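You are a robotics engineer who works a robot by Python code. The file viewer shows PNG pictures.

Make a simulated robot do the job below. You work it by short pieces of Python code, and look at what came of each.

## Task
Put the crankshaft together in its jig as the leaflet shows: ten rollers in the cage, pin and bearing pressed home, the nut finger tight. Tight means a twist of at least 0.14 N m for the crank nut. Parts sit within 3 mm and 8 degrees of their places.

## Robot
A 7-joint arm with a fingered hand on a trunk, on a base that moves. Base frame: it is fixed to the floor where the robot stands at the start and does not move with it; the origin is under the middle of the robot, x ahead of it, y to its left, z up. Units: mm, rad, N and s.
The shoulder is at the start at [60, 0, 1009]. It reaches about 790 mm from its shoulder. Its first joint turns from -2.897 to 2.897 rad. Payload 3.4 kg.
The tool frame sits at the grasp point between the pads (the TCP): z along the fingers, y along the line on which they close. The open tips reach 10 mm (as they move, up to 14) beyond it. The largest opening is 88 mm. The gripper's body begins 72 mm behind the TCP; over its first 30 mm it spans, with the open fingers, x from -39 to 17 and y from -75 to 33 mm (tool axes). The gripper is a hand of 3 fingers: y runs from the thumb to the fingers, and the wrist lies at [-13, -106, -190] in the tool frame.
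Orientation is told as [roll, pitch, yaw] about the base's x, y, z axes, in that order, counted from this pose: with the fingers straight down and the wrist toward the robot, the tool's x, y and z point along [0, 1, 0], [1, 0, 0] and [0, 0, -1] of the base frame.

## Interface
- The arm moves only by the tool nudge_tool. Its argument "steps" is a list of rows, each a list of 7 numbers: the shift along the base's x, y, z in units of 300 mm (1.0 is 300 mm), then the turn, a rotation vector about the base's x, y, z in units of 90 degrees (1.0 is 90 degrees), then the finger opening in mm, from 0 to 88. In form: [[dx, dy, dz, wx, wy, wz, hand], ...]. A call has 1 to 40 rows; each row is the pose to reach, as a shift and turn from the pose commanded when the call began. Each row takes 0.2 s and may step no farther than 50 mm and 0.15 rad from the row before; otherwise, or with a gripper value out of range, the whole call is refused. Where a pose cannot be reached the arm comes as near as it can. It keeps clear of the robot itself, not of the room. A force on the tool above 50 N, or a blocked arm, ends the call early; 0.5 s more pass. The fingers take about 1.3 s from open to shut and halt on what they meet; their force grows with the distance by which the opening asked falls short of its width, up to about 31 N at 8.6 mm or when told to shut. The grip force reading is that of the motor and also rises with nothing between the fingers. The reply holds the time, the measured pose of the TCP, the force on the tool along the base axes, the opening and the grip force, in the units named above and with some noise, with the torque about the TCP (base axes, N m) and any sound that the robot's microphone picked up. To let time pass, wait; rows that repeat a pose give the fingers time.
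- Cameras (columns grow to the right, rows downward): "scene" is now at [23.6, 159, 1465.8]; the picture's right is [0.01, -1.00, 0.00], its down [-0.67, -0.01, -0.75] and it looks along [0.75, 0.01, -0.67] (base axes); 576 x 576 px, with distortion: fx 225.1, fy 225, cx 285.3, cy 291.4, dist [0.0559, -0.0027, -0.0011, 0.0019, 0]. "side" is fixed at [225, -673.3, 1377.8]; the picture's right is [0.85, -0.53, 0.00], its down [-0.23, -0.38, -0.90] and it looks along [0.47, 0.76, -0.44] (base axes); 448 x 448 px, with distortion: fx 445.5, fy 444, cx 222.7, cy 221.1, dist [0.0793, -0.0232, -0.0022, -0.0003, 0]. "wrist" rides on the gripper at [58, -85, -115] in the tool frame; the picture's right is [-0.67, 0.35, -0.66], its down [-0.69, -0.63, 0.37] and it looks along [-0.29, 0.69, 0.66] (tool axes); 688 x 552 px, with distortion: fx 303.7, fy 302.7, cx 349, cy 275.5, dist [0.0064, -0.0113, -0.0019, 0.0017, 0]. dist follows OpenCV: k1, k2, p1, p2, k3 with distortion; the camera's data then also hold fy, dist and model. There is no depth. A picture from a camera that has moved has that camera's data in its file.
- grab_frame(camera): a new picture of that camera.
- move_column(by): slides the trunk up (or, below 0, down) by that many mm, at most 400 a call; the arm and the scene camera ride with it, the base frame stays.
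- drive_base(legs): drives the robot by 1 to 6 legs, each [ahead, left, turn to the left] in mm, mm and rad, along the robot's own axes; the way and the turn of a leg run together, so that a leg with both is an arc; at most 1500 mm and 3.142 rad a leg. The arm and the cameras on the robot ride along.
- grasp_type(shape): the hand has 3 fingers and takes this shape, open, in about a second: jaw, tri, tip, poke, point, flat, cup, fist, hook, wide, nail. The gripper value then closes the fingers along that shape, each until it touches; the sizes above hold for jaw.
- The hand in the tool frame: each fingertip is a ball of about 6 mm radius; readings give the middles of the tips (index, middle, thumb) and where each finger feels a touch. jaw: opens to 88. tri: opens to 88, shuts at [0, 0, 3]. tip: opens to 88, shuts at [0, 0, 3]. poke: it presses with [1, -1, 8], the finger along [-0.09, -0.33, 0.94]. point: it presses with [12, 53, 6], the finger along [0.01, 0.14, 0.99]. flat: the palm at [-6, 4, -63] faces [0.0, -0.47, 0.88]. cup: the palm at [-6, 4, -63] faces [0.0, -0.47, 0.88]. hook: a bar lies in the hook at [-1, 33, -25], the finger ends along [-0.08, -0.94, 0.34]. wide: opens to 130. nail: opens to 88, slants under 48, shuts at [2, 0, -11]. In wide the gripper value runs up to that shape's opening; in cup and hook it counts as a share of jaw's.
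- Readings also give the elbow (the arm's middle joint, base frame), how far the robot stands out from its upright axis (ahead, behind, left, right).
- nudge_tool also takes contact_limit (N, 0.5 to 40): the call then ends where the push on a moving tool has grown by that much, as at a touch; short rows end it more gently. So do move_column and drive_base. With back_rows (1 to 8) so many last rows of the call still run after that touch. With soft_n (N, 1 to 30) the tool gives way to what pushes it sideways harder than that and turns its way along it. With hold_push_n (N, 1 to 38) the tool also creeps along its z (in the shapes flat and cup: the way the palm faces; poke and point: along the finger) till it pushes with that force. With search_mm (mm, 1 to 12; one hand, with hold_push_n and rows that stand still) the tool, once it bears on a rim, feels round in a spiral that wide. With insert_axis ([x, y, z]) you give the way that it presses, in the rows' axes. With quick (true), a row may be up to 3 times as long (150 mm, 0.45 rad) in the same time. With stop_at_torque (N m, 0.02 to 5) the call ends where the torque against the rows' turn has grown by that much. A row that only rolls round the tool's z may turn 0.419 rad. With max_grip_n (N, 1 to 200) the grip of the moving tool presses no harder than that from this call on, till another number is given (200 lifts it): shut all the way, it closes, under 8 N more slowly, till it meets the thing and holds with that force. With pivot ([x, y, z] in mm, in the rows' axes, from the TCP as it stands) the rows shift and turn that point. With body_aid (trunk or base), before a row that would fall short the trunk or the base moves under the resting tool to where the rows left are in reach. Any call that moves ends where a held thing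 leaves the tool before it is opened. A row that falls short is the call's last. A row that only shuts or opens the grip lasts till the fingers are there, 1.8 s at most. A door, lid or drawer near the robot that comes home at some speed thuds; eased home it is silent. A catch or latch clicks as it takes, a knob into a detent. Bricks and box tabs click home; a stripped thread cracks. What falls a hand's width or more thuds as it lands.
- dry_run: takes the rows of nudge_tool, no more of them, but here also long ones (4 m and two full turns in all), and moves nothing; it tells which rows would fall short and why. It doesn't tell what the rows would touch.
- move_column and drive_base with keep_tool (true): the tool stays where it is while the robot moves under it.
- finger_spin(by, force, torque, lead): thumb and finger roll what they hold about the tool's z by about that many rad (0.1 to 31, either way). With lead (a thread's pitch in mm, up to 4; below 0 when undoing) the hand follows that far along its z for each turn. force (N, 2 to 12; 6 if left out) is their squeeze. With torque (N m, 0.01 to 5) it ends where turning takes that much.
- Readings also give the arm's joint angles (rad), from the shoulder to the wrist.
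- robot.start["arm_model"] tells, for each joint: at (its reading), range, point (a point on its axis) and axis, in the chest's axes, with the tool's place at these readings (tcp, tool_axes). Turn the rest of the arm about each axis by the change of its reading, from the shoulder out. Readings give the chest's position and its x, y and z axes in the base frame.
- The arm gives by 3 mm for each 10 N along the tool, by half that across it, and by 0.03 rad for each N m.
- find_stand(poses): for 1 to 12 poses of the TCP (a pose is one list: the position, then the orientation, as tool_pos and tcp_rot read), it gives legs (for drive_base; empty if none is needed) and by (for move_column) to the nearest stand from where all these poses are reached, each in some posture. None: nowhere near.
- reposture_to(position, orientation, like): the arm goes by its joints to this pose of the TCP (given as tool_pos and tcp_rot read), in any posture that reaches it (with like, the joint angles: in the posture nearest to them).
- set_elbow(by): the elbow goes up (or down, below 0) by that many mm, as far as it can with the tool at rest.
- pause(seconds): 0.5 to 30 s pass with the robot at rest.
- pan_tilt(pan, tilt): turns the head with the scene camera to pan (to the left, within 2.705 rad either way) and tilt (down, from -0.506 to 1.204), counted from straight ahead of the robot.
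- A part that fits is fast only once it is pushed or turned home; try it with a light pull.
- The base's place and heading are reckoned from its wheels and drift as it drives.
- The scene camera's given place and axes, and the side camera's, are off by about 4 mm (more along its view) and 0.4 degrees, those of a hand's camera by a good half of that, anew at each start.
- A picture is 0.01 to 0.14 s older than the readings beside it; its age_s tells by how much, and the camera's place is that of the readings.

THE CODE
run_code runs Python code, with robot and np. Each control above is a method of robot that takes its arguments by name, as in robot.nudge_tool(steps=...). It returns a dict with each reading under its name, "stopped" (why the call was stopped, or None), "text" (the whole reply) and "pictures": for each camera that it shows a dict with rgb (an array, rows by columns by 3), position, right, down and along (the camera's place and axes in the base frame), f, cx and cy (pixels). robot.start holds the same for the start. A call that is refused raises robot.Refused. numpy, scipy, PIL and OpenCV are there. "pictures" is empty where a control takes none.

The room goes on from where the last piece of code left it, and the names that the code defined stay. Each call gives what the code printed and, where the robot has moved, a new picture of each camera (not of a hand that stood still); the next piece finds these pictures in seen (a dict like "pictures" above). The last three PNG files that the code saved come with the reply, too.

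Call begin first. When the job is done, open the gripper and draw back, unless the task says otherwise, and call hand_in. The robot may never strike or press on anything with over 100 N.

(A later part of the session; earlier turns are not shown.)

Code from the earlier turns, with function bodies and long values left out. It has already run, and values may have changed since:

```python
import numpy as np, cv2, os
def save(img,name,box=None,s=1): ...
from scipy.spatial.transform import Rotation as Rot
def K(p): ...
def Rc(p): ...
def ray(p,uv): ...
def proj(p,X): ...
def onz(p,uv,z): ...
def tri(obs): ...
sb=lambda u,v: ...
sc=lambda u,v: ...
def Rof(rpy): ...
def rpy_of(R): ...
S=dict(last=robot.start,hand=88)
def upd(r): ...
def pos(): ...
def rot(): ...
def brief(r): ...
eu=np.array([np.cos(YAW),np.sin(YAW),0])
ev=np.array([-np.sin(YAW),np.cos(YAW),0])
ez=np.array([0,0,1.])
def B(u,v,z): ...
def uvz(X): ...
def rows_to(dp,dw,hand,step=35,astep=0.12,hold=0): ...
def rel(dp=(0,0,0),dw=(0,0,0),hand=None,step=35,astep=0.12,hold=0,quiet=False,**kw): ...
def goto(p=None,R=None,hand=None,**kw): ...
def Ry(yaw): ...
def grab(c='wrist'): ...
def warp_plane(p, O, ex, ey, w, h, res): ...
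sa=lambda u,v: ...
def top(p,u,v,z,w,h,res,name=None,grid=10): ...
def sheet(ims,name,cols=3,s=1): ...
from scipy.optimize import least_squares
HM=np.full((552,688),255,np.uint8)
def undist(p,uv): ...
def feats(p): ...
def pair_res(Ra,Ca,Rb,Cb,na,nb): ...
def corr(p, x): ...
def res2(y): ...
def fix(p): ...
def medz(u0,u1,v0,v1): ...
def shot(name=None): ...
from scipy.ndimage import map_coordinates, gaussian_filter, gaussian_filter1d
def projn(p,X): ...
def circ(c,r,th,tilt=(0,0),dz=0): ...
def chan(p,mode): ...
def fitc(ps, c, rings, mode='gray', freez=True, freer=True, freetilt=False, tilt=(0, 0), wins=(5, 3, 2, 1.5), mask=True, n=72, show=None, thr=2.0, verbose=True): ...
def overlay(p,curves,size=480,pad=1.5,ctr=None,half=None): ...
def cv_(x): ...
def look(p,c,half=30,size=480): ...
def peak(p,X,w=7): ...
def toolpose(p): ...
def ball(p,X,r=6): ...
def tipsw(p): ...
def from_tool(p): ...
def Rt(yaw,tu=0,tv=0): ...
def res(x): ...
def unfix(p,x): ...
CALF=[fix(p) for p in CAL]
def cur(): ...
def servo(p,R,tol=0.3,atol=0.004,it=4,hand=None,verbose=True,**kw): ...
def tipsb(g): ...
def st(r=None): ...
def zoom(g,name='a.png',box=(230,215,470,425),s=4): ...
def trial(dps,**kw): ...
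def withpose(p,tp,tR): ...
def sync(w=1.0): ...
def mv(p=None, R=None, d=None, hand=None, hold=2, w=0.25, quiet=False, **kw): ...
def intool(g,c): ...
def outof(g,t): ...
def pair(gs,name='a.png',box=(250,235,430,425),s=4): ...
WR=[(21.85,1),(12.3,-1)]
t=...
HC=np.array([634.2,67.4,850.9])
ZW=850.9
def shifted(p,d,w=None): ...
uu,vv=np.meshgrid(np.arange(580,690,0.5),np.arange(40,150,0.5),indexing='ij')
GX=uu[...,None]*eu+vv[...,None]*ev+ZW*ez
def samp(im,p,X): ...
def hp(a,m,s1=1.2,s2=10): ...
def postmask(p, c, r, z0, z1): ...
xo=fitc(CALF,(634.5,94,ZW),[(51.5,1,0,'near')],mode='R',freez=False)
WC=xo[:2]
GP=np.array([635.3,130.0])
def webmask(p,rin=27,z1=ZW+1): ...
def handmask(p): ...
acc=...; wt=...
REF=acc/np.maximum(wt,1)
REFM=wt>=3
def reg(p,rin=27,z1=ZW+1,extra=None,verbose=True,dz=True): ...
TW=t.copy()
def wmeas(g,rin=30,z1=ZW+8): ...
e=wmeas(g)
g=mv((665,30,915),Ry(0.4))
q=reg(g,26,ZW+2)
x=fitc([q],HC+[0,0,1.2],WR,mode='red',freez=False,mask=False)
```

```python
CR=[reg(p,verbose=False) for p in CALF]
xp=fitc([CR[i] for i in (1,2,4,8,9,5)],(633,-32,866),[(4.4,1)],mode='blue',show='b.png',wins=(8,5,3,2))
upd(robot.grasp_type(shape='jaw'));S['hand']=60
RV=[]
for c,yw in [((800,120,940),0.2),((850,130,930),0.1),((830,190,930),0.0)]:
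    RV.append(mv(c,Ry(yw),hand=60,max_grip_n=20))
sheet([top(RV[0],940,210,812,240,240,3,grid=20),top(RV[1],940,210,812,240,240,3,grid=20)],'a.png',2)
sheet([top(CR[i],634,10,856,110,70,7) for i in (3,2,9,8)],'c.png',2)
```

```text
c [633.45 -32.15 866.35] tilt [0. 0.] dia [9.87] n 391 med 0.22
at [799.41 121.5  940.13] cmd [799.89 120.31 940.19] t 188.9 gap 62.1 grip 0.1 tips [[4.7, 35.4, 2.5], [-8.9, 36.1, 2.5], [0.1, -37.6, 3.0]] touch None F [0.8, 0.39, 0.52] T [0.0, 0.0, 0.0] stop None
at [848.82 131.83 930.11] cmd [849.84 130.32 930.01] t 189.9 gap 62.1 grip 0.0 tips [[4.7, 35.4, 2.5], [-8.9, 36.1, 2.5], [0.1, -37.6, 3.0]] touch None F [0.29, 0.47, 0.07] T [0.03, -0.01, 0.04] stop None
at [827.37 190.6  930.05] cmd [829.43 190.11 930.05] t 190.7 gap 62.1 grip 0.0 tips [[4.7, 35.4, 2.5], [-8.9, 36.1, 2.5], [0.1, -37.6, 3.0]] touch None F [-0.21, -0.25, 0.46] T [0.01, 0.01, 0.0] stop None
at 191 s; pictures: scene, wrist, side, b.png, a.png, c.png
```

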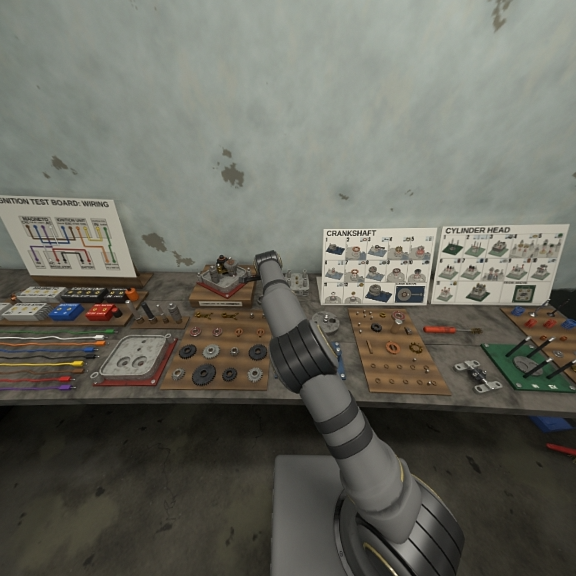

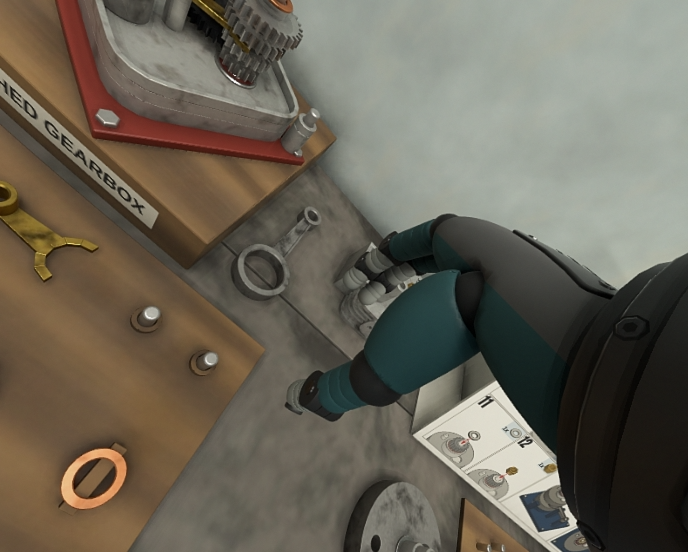

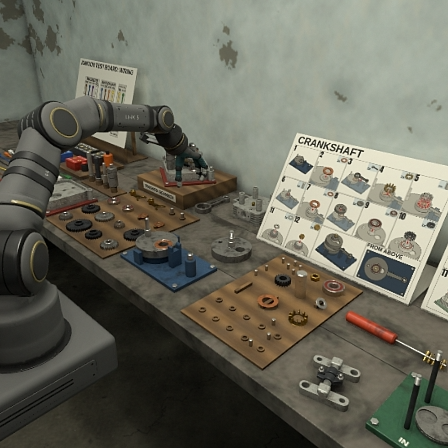

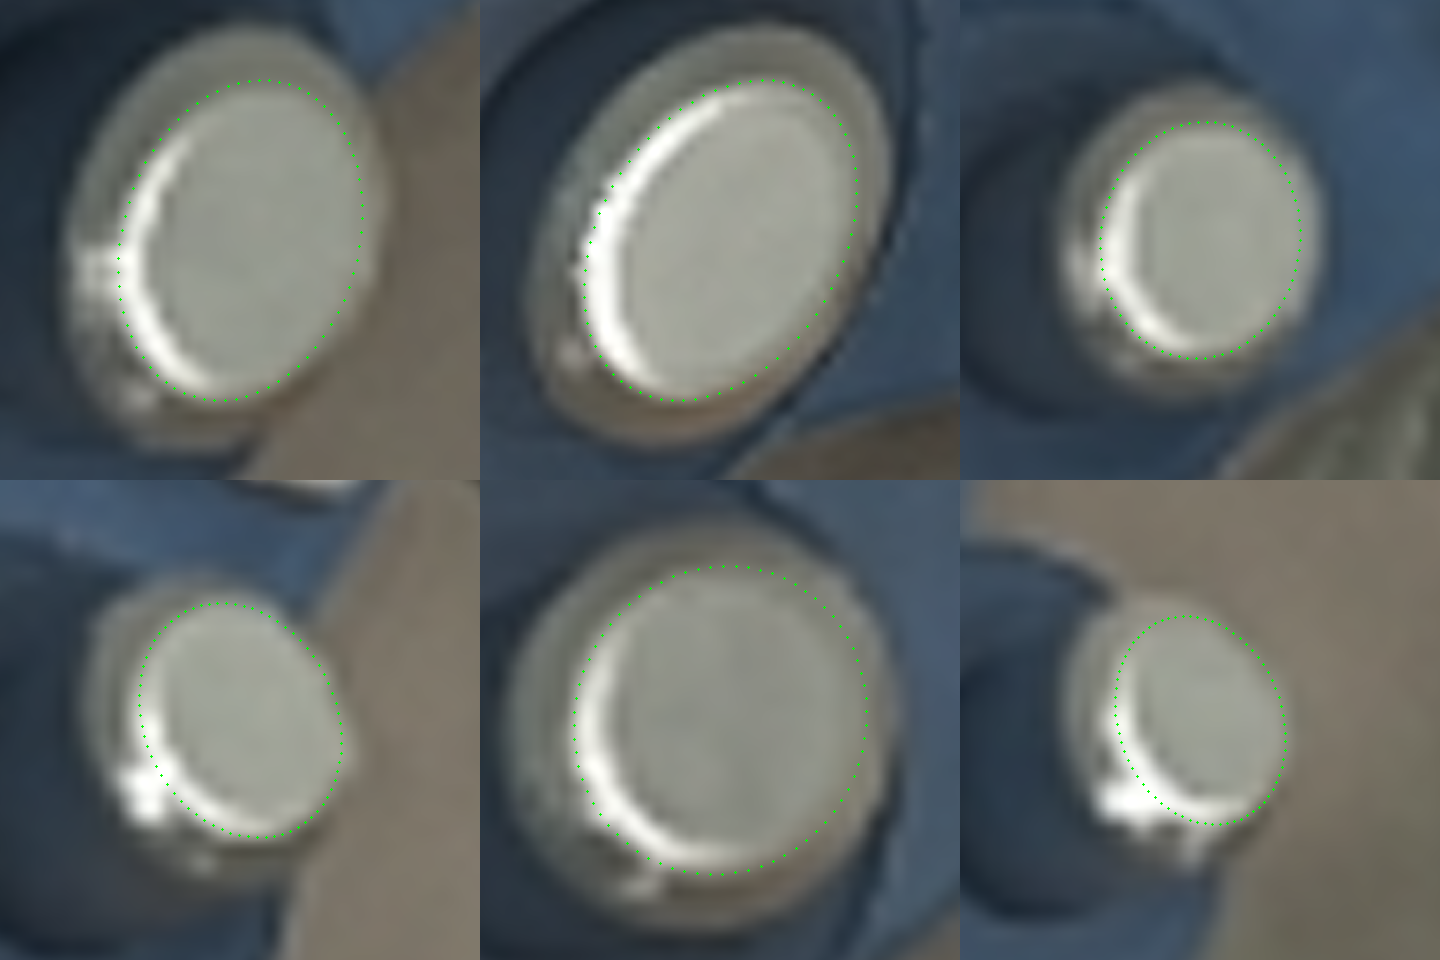

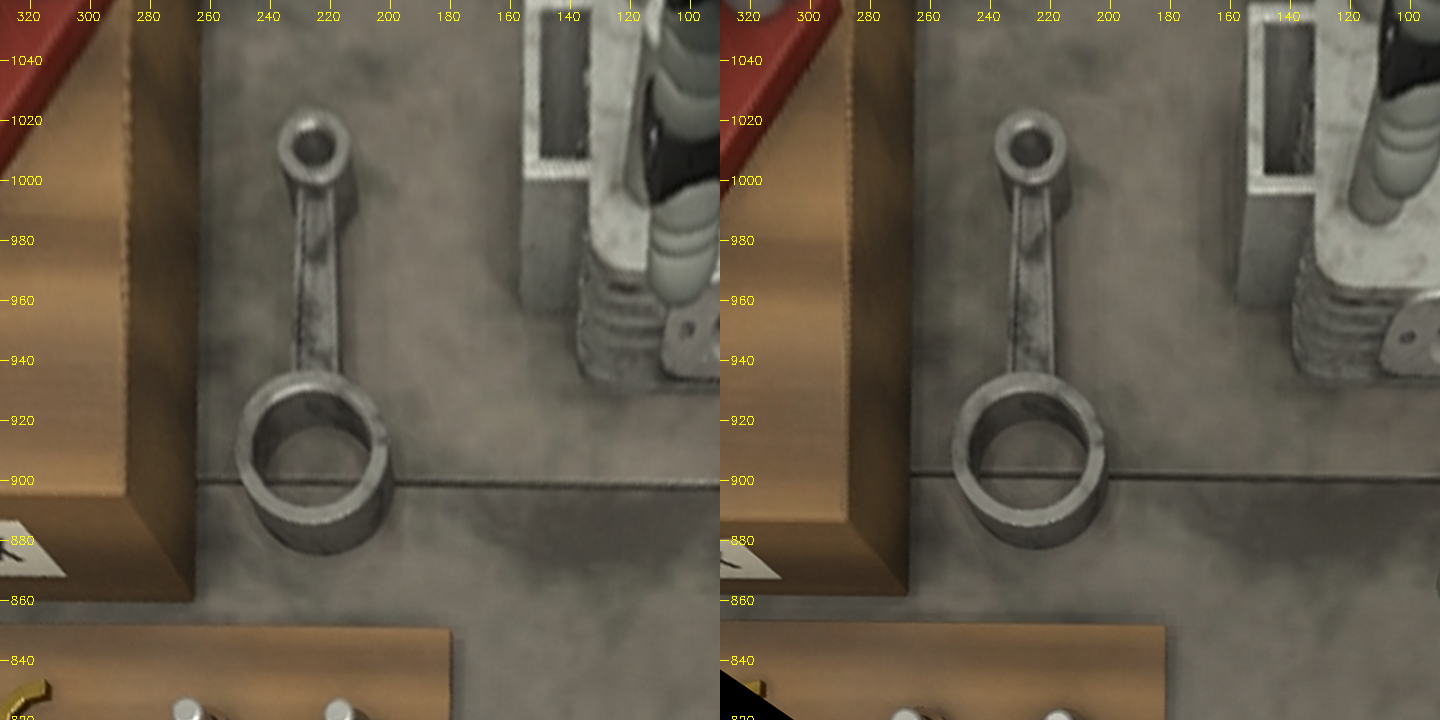

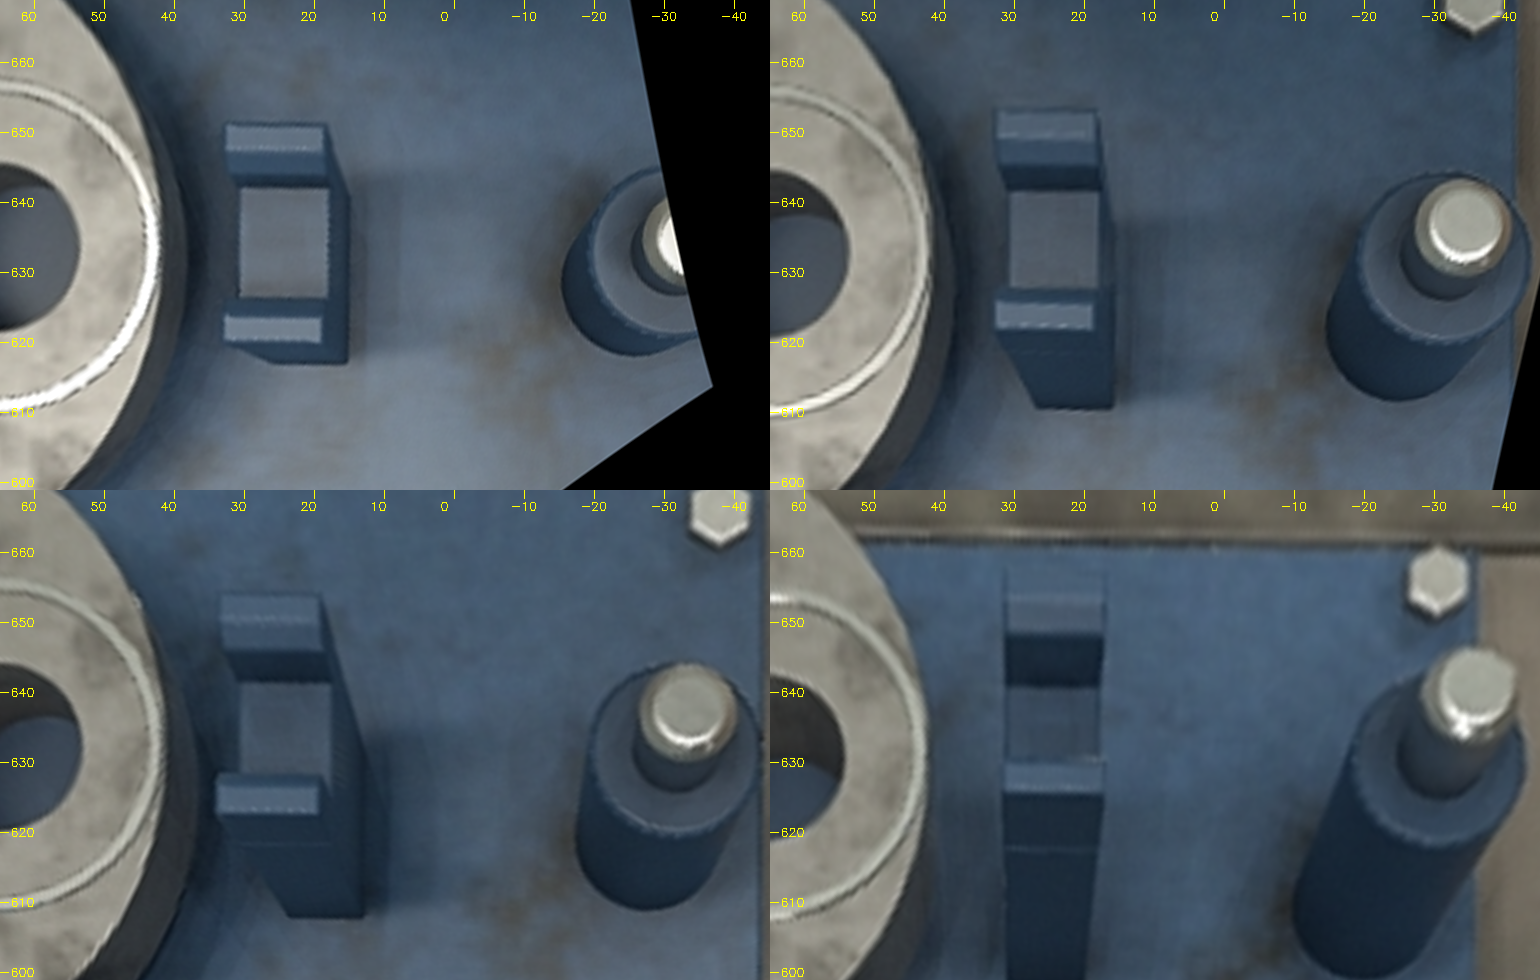

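```python
sheet([top(CALF[7],440,0,800,300,200,3,grid=20),top(CALF[7],440,0,853,300,200,3,grid=20)],'a.png',2)
xb=fitc(RV,(908,226,814),[(19,-1,0,'far'),(25,1,0,'far')],show='b.png',wins=(7,5,3,2))
xs=fitc(RV,(1008,226,814),[(7,-1)],freez=True,wins=(7,5,3,2))
def pose_list(c,R): return list(map(float,B(*c)))+list(map(float,rpy_of(R)))
print(robot.find_stand(poses=[pose_list((973,226,808),Ry(0)),pose_list((973,226,880),Ry(0))])['text'])
print(uvz(S['last']['chest position']))
```

```text
c [910.76 226.74 811.16] tilt [0. 0.] dia [40.38 52.57] n 210 med 0.41
c [1010.8   225.71  812.04] tilt [0. 0.] dia [13.84] n 216 med 0.38
legs: [[225.0, 75.0, 0.0]]
by: 100.0
[ 195.76  -36.6  1007.5 ]
at 191 s; pictures: scene, wrist, side, a.png, b.png
```

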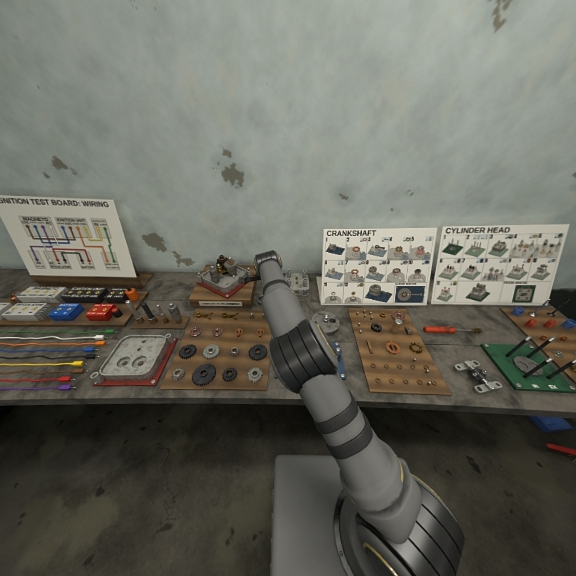

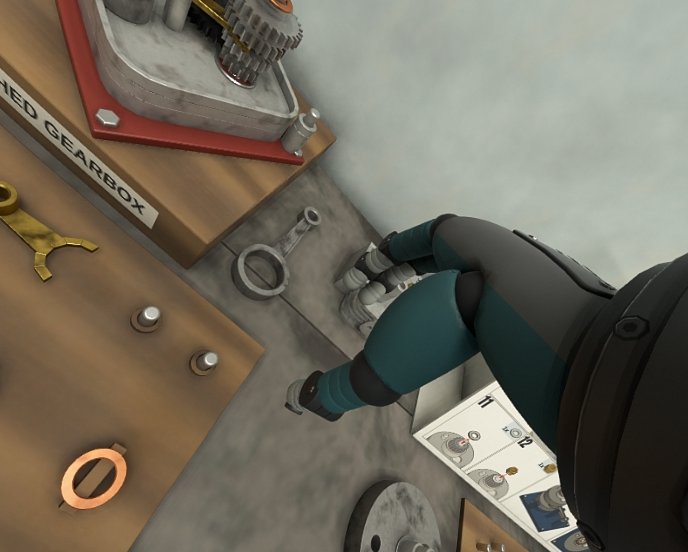

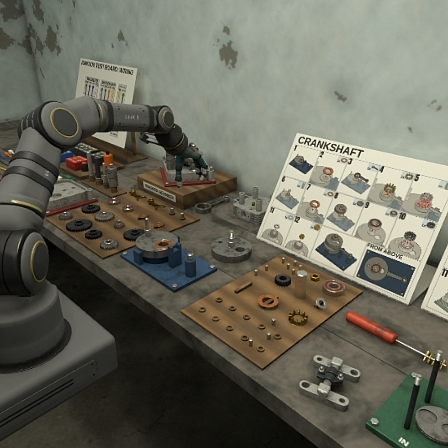

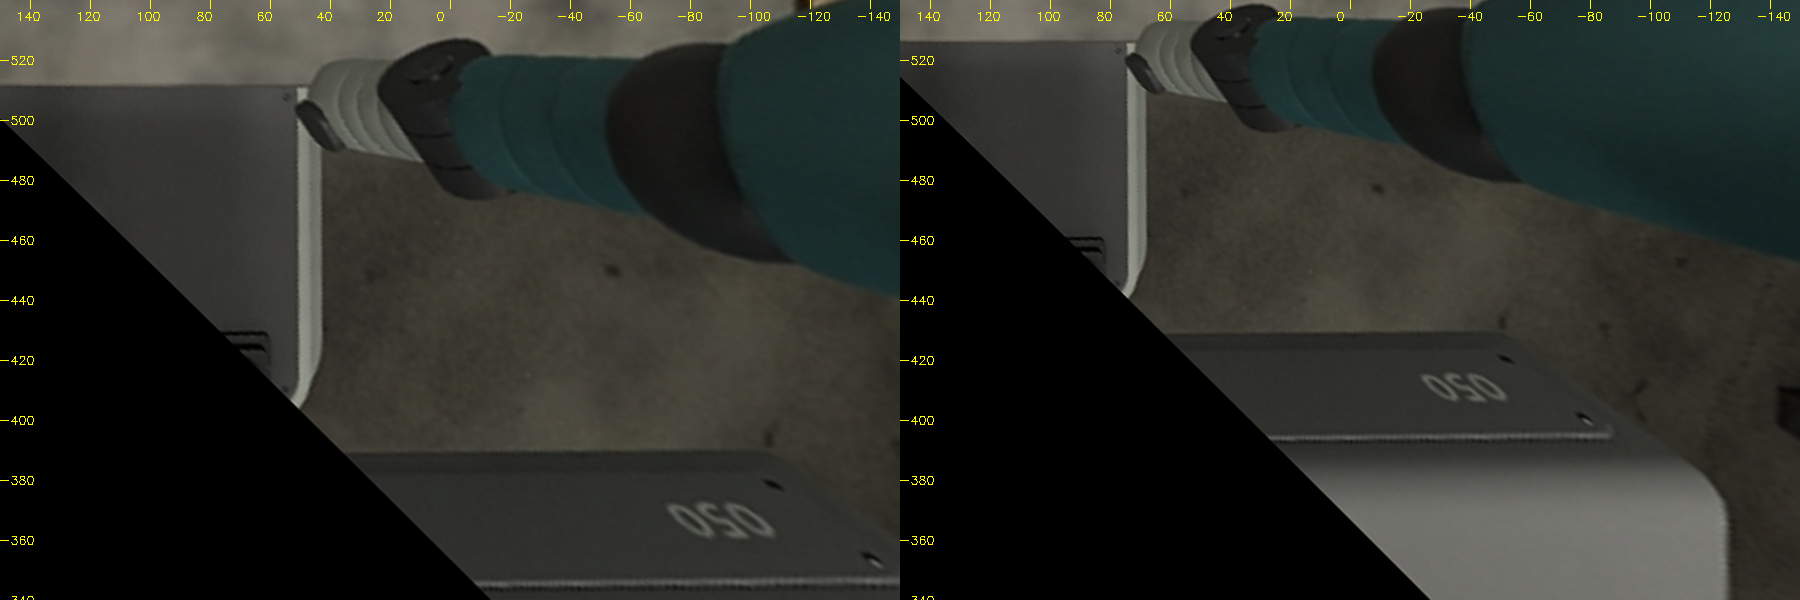

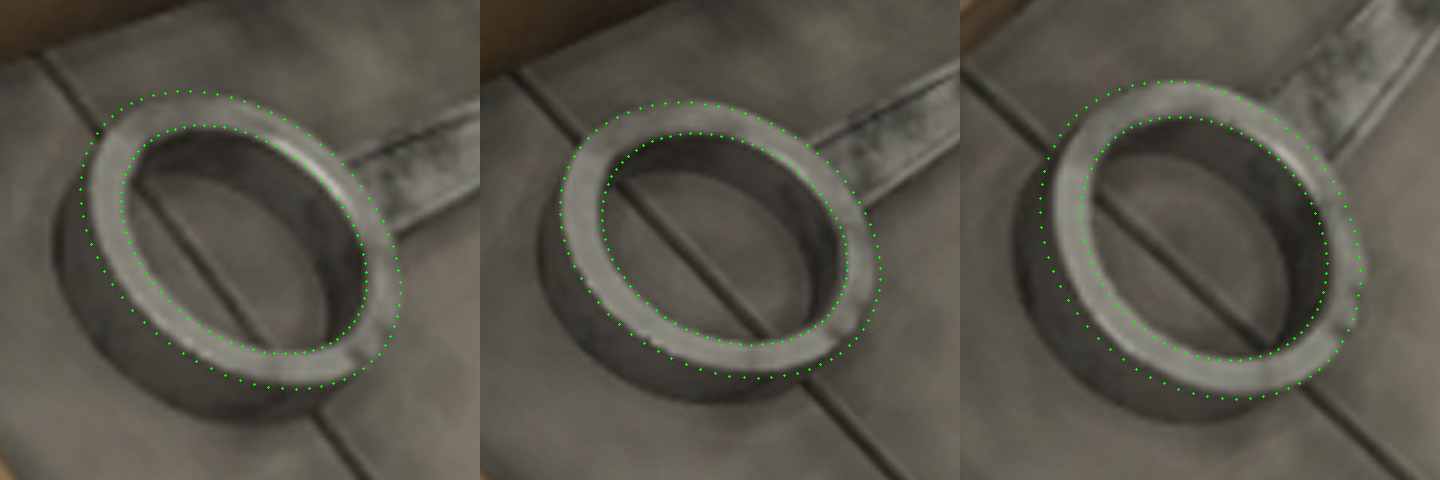

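```python
g=mv((720,-20,960),Ry(0))
r=upd(robot.drive_base(legs=[[0,230,0],[75,0,0]]));print(r['text'])
g=sync()
r=upd(robot.grasp_type(shape='wide'));st(r)
for o in (110,100,92):
    g=mv(hand=o,hold=2)
print(uvz(S['last']['chest position']))
```

```text
at [718.43 -19.28 959.  ] cmd [719.66 -19.9  959.7 ] t 192.7 gap 62.1 grip 0.0 tips [[4.7, 35.4, 2.5], [-8.9, 36.1, 2.5], [0.1, -37.6, 3.0]] touch None F [-0.39, -0.51, -0.17] T [-0.01, 0.02, -0.02] stop None
clock: 195.1
tool_pos: [726.2, 379.8, 959.0]
tcp_rot: [0.002, -0.003, 0.229]
ft_force: [0.0, 0.0, 0.5]
ft_torque: [0.01, -0.02, 0.03]
finger_gap: 62.1
grip_force: 0.1
shape: jaw
fingertips: [[4.7, 35.4, 2.5], [-8.9, 36.1, 2.5], [0.1, -37.6, 3.0]]
joint angles: [-0.637, 0.157, -0.681, 1.929, 0.234, 0.45, -0.178]
elbow: [338.6, 292.0, 1263.0]
trunk travel left (down, up): [-482.0, 108.0]
robot x, y, heading: [221.0, 245.5, 0.228]
stands out: [582.0, 263.0, 263.0, 281.0]
chest position: [219.1, 246.0, 1007.9]
chest axes: [[0.9735, 0.2289, 0.0012], [-0.2288, 0.9735, -0.0006], [-0.0013, 0.0003, 1.0]]
head pan, tilt: [0.009, 0.73]
t 196.0 gap 127.4 grip 0.1 tips [[4.7, 69.6, -11.0], [-9.0, 68.6, -10.5], [-1.5, -70.2, -11.3]] touch None F [-0.1, 0.3, 0.2] T [-0.03, -0.04, 0.0] stop None
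at [791.63 209.4  958.22] cmd [792.43 208.83 958.54] t 197.7 gap 110.7 grip 0.1 tips [[5.0, 59.4, -2.8], [-9.1, 61.0, -2.3], [0.3, -60.7, -4.8]] touch None F [0.11, -0.11, -0.08] T [-0.01, 0.0, 0.0] stop None
at [791.62 209.39 958.22] cmd [792.46 208.82 958.53] t 199.2 gap 100.7 grip 0.0 tips [[5.3, 55.3, -1.9], [-9.6, 56.1, 0.0], [0.1, -56.0, -2.2]] touch None F [0.13, 0.12, 0.23] T [0.01, -0.04, 0.0] stop None
at [791.63 209.39 958.22] cmd [792.48 208.83 958.52] t 200.1 gap 90.8 grip 0.1 tips [[5.1, 49.8, 1.7], [-8.8, 53.3, 1.9], [0.4, -51.7, 0.1]] touch None F [-0.11, -0.14, -0.03] T [-0.03, -0.02, -0.01] stop None
[ 268.79  192.09 1008.2 ]
at 200 s; pictures: scene, wrist, side
```

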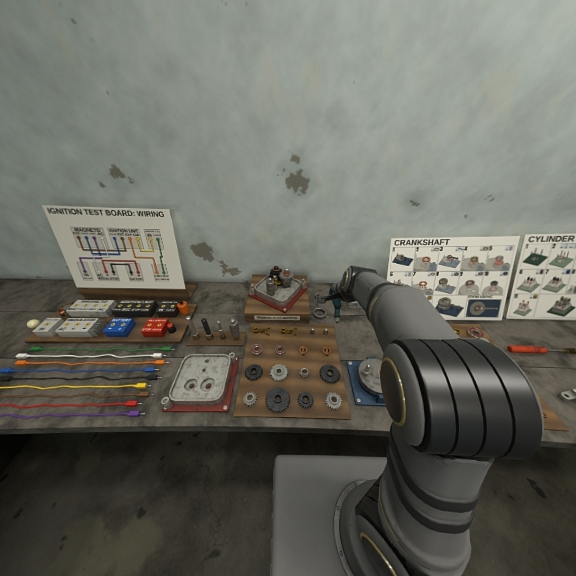

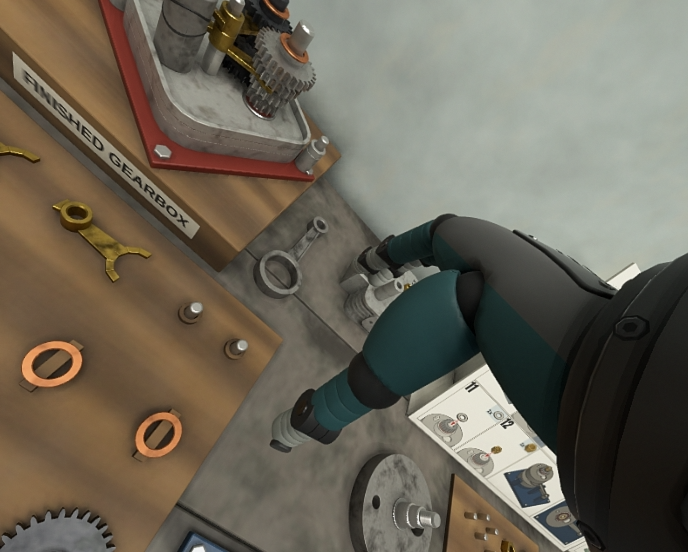

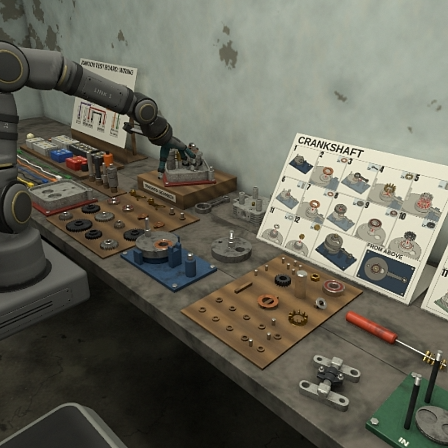

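```python
print('bolt',uvz(tri([(RV[2],(107,117)),(g,(163,152))])[0]),'post',uvz(tri([(RV[2],(314,113)),(g,(323,142))])[0]))
print('stand corner',uvz(tri([(RV[2],(208,243)),(g,(236,252))])[0]))
g1=mv((880,200,940),Ry(0),hand=104)
g2=mv((900,215,900),Ry(0))
save(g1['rgb'],'a.png',s=1.5)
RB=[(18.9,-1,0,'far'),(25,1,0,'near')]
xb=fitc([g,g1,g2],(909,226,813),RB,show='b.png',wins=(7,5,3,2))
xs=fitc([g,g1,g2],(1009,226,813),[(7,-1)],wins=(7,5,3,2))
print(robot.dry_run(steps=rows_to(B(974,226,808)-S['cp'],np.zeros(3),104))['text'])
```

```text
bolt [882.49 366.18 855.19] post [988.09 289.72 908.71]
stand corner [895.31 274.8  804.05]
at [880.79 199.67 941.75] cmd [880.14 199.97 940.42] t 201.5 gap 99.4 grip 0.0 tips [[4.6, 55.6, -1.6], [-8.6, 57.4, -0.8], [-0.2, -58.7, -3.6]] touch None F [0.62, 0.11, -0.24] T [0.0, -0.04, -0.02] stop None
at [899.83 213.6  899.98] cmd [899.96 214.69 899.99] t 202.4 gap 99.4 grip 0.1 tips [[4.6, 55.6, -1.6], [-8.6, 57.4, -0.8], [-0.2, -58.7, -3.6]] touch None F [0.58, 0.71, 0.15] T [0.01, 0.01, 0.02] stop None
c [909.17 226.24 809.4 ] tilt [0. 0.] dia [42.57 48.98] n 209 med 0.46
c [1014.83  224.99  806.8 ] tilt [0. 0.] dia [14.26] n 214 med 0.31
every row is in reach
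fingertips at the last pose, as now bent (base frame): [[953.0, 454.0, 809.0], [959.0, 440.0, 809.0], [843.0, 423.0, 811.0]]
at 202 s; pictures: scene, wrist, side, a.png, b.png
```

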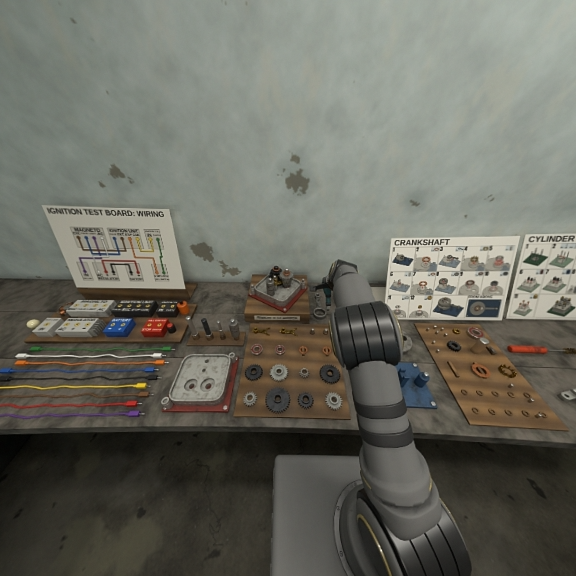

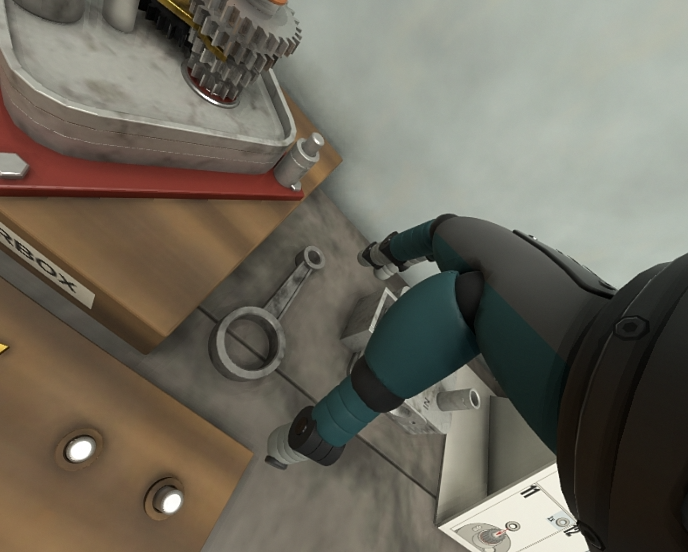

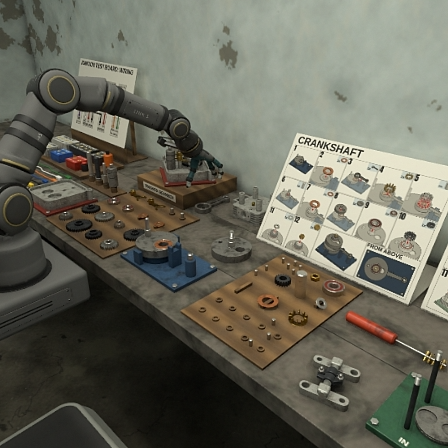

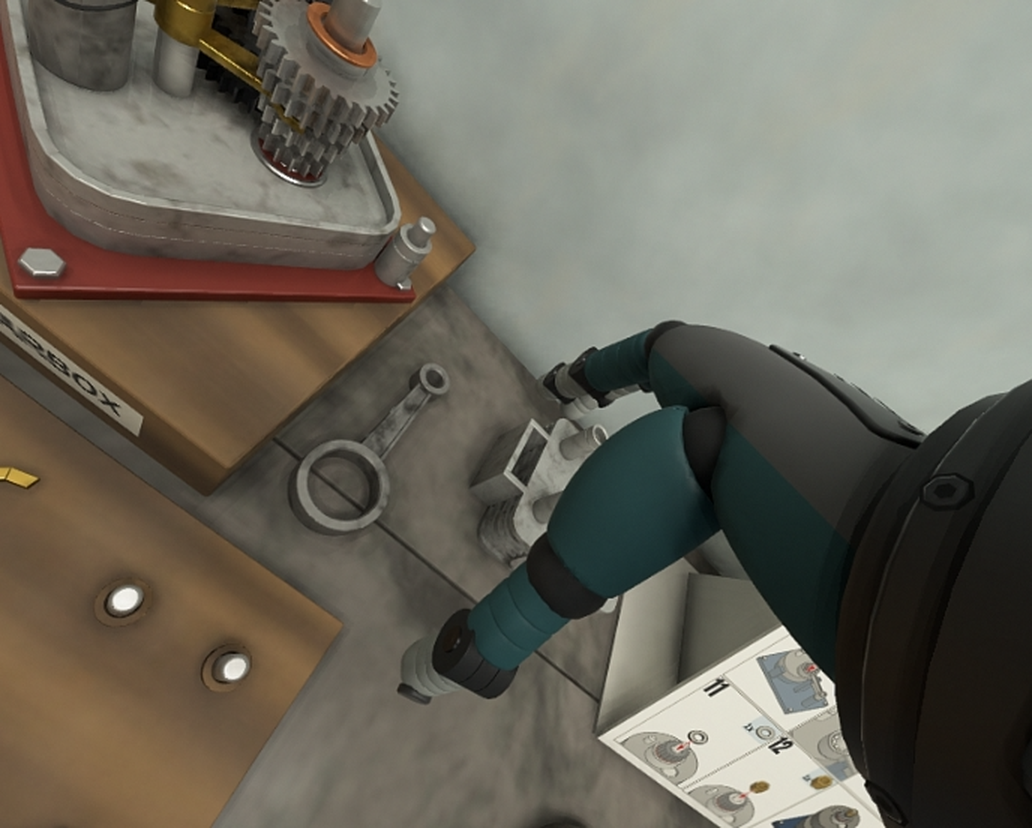

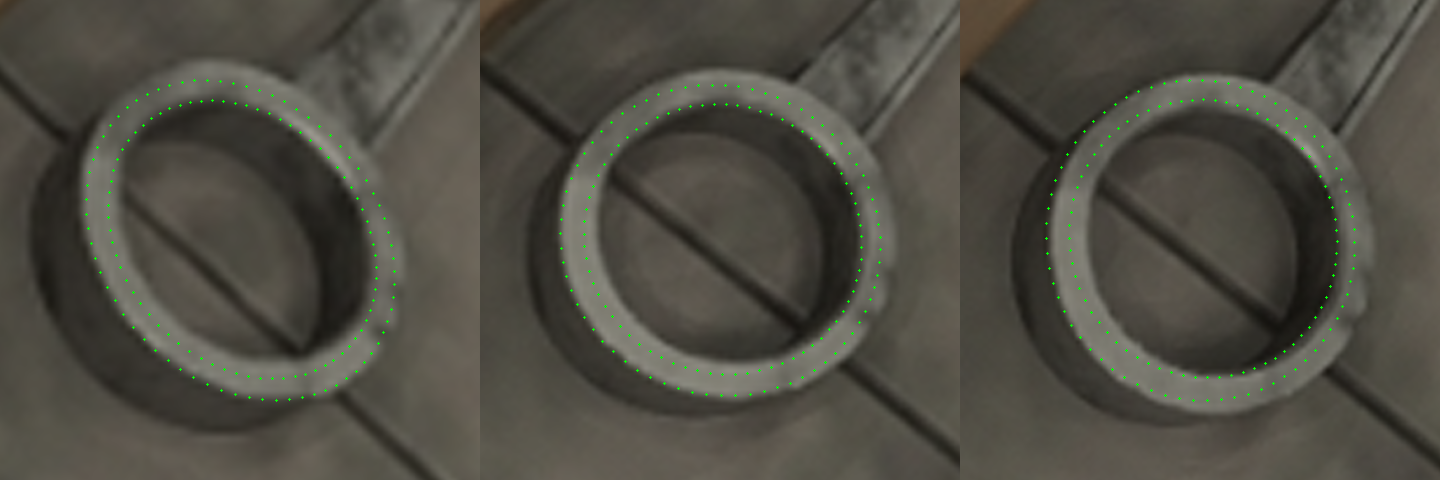

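```python
RB=[(19,-1),(25,1)]
g3=mv((972,226,880),Ry(0))
g4=mv((972,226,845),Ry(0),step=12)
xb=fitc([g1,g2,g3,g4],(908,226,814),RB,show='b.png',wins=(7,5,3,2),mask=False)
xs=fitc([g1,g2,g3,g4],(1008,226,814),[(7,-1),(12,1)],wins=(7,5,3,2),mask=False)
for q in (g1,g2,g3,g4): fitc([q],xb[:3],RB,freez=False,mask=False)
save(g4['rgb'],'a.png',(180,200,480,480),3)
```

```text
at [970.92 226.86 880.31] cmd [971.73 226.16 880.06] t 203.6 gap 99.4 grip 0.1 tips [[4.6, 55.6, -1.6], [-8.6, 57.4, -0.8], [-0.2, -58.7, -3.6]] touch None F [0.26, 0.43, 0.2] T [-0.02, 0.03, -0.01] stop None
at [973.07 225.82 843.3 ] cmd [972.33 225.89 844.68] t 204.7 gap 99.4 grip 0.2 tips [[4.6, 55.6, -1.6], [-8.6, 57.4, -0.8], [-0.2, -58.7, -3.6]] touch None F [0.02, -0.12, -0.04] T [0.0, -0.03, 0.0] stop None
c [908.63 226.37 814.11] tilt [0. 0.] dia [41.19 50.58] n 532 med 0.43
c [1009.85  225.1   812.27] tilt [0. 0.] dia [14.63 23.93] n 576 med 0.37
c [908.64 226.54 814.11] tilt [0. 0.] dia [40.75 50.86] n 144 med 0.13
c [907.91 225.5  814.11] tilt [0. 0.] dia [40.71 50.72] n 141 med 0.22
c [908.23 226.14 814.11] tilt [0. 0.] dia [41.45 50.77] n 132 med 0.13
c [908.76 226.38 814.11] tilt [0. 0.] dia [41.36 50.59] n 130 med 0.13
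at 205 s; pictures: scene, wrist, side, b.png, a.png
```

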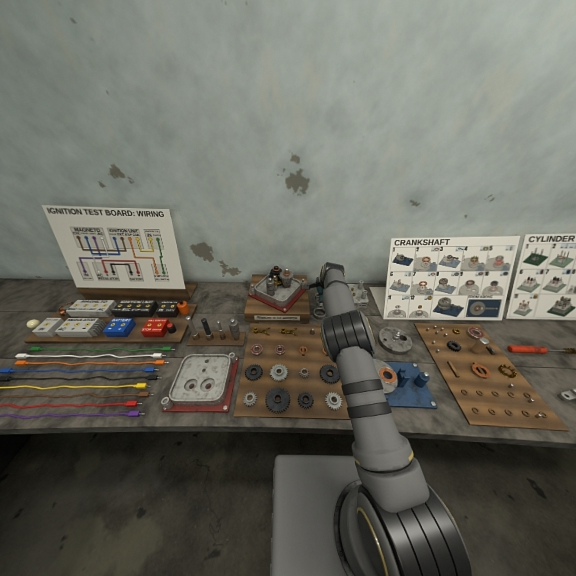

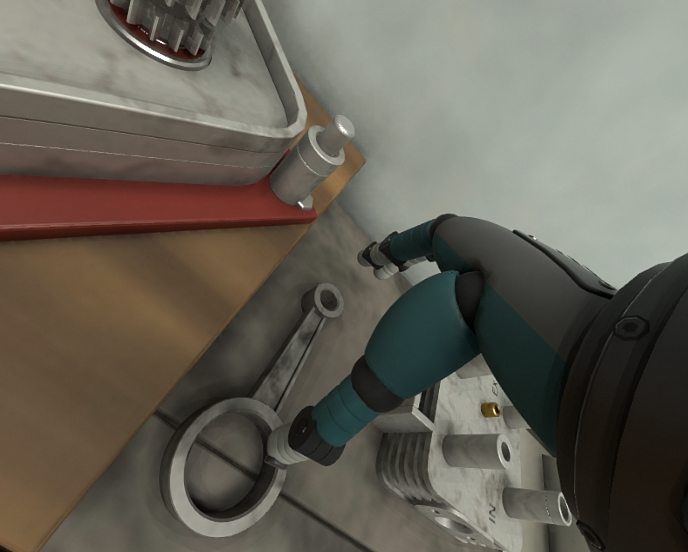

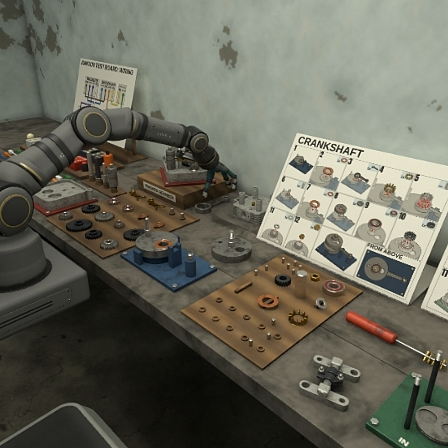

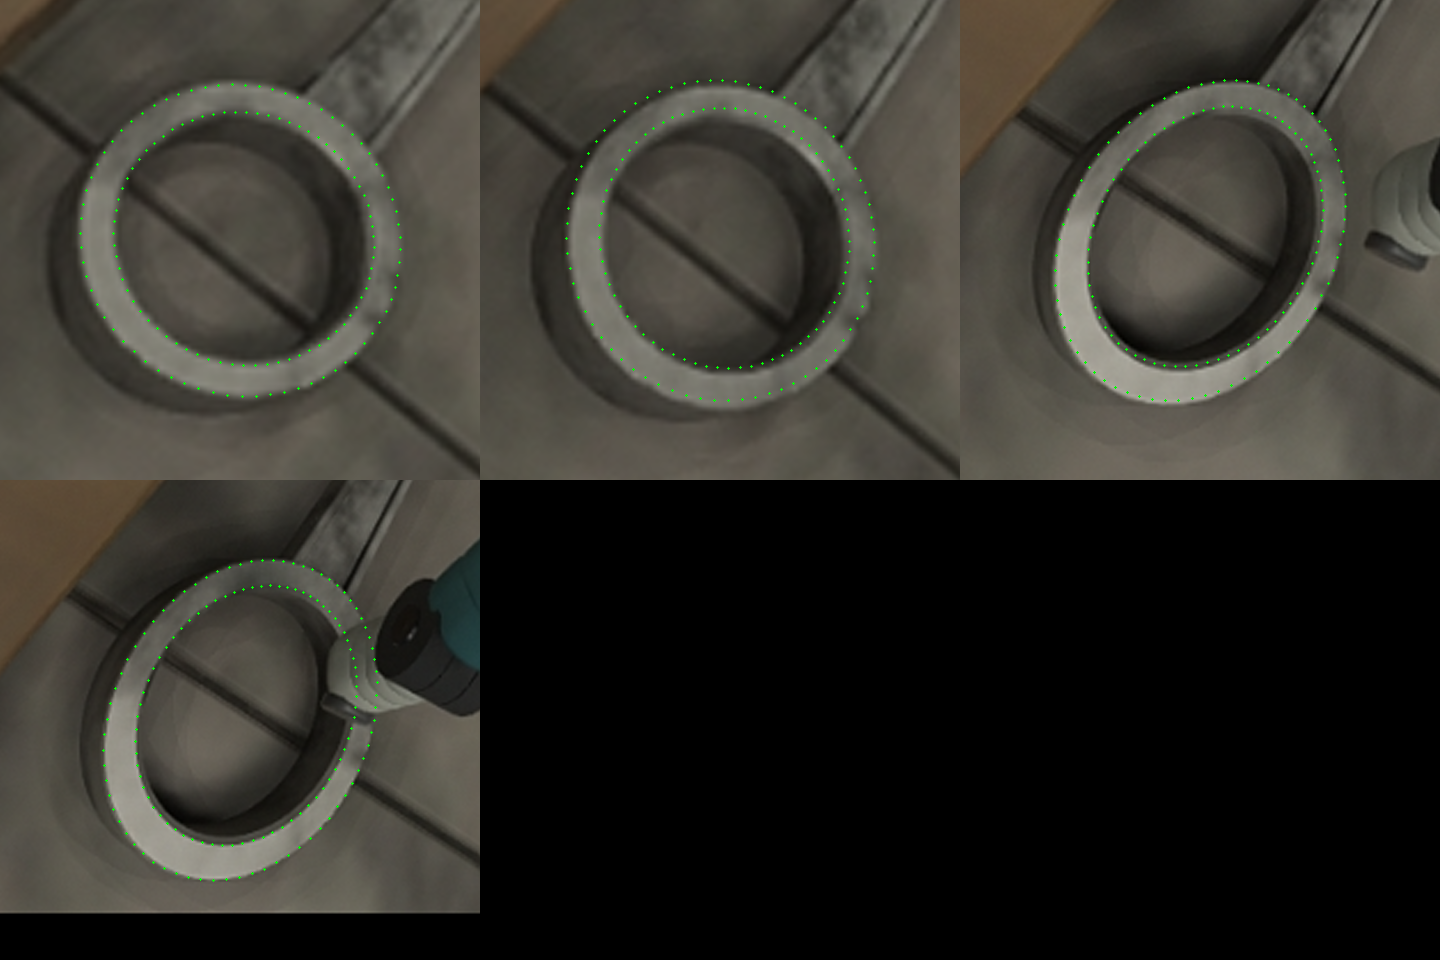

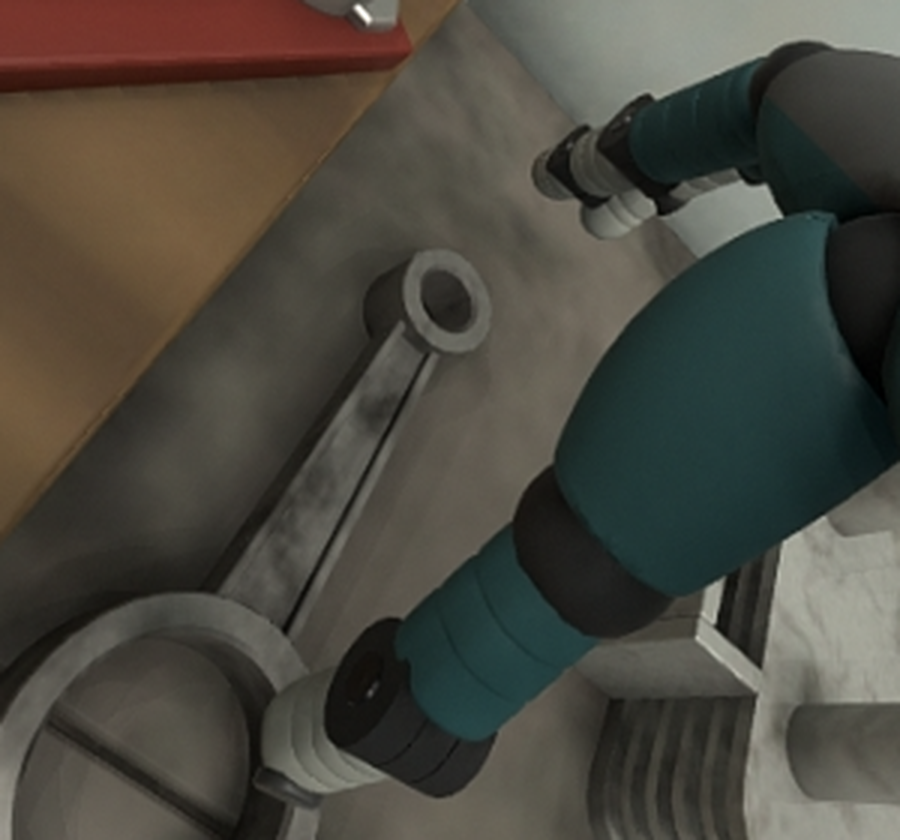

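```python
g=mv((973,227.2,825),Ry(0.02),step=8)
xb=fitc([g],(908.7,226.4,814.1),[(20.6,-1),(25.3,1)],freez=False,mask=False)
xs=fitc([g],(1008.7,226,814.1),[(7.2,-1),(11.9,1)],freez=False,mask=False)
print(intool(g,xb[:3]),intool(g,xs[:3]))
g=mv(d=(0,0,-17),step=3,contact_limit=3)
print(tipsb(g))
save(g['rgb'],'a.png',(180,200,480,500),3)
```

```text
at [972.85 227.17 824.61] cmd [973.03 226.83 824.99] t 205.8 gap 99.4 grip 0.0 tips [[4.6, 55.6, -1.6], [-8.6, 57.4, -0.8], [-0.2, -58.7, -3.6]] touch None F [0.37, 0.21, 0.06] T [0.01, 0.03, 0.02] stop None
c [908.31 226.73 814.1 ] tilt [0. 0.] dia [41.53 50.76] n 121 med 0.13
c [1008.6   226.38  814.1 ] tilt [0. 0.] dia [15.18 23.9 ] n 137 med 0.25
[  0.86 -64.51  10.64] [-1.49 35.74 10.44]
at [972.23 227.74 808.16] cmd [972.83 226.9  808.03] t 207.6 gap 99.4 grip 0.0 tips [[4.6, 55.6, -1.6], [-8.6, 57.4, -0.8], [-0.2, -58.7, -3.6]] touch None F [-0.17, 0.07, 0.53] T [-0.01, -0.02, -0.01] stop None
[[1027.73  233.43  809.77]
 [1029.79  220.27  809.  ]
 [ 913.55  226.4   811.75]]
at 208 s; pictures: scene, wrist, side, a.png
```

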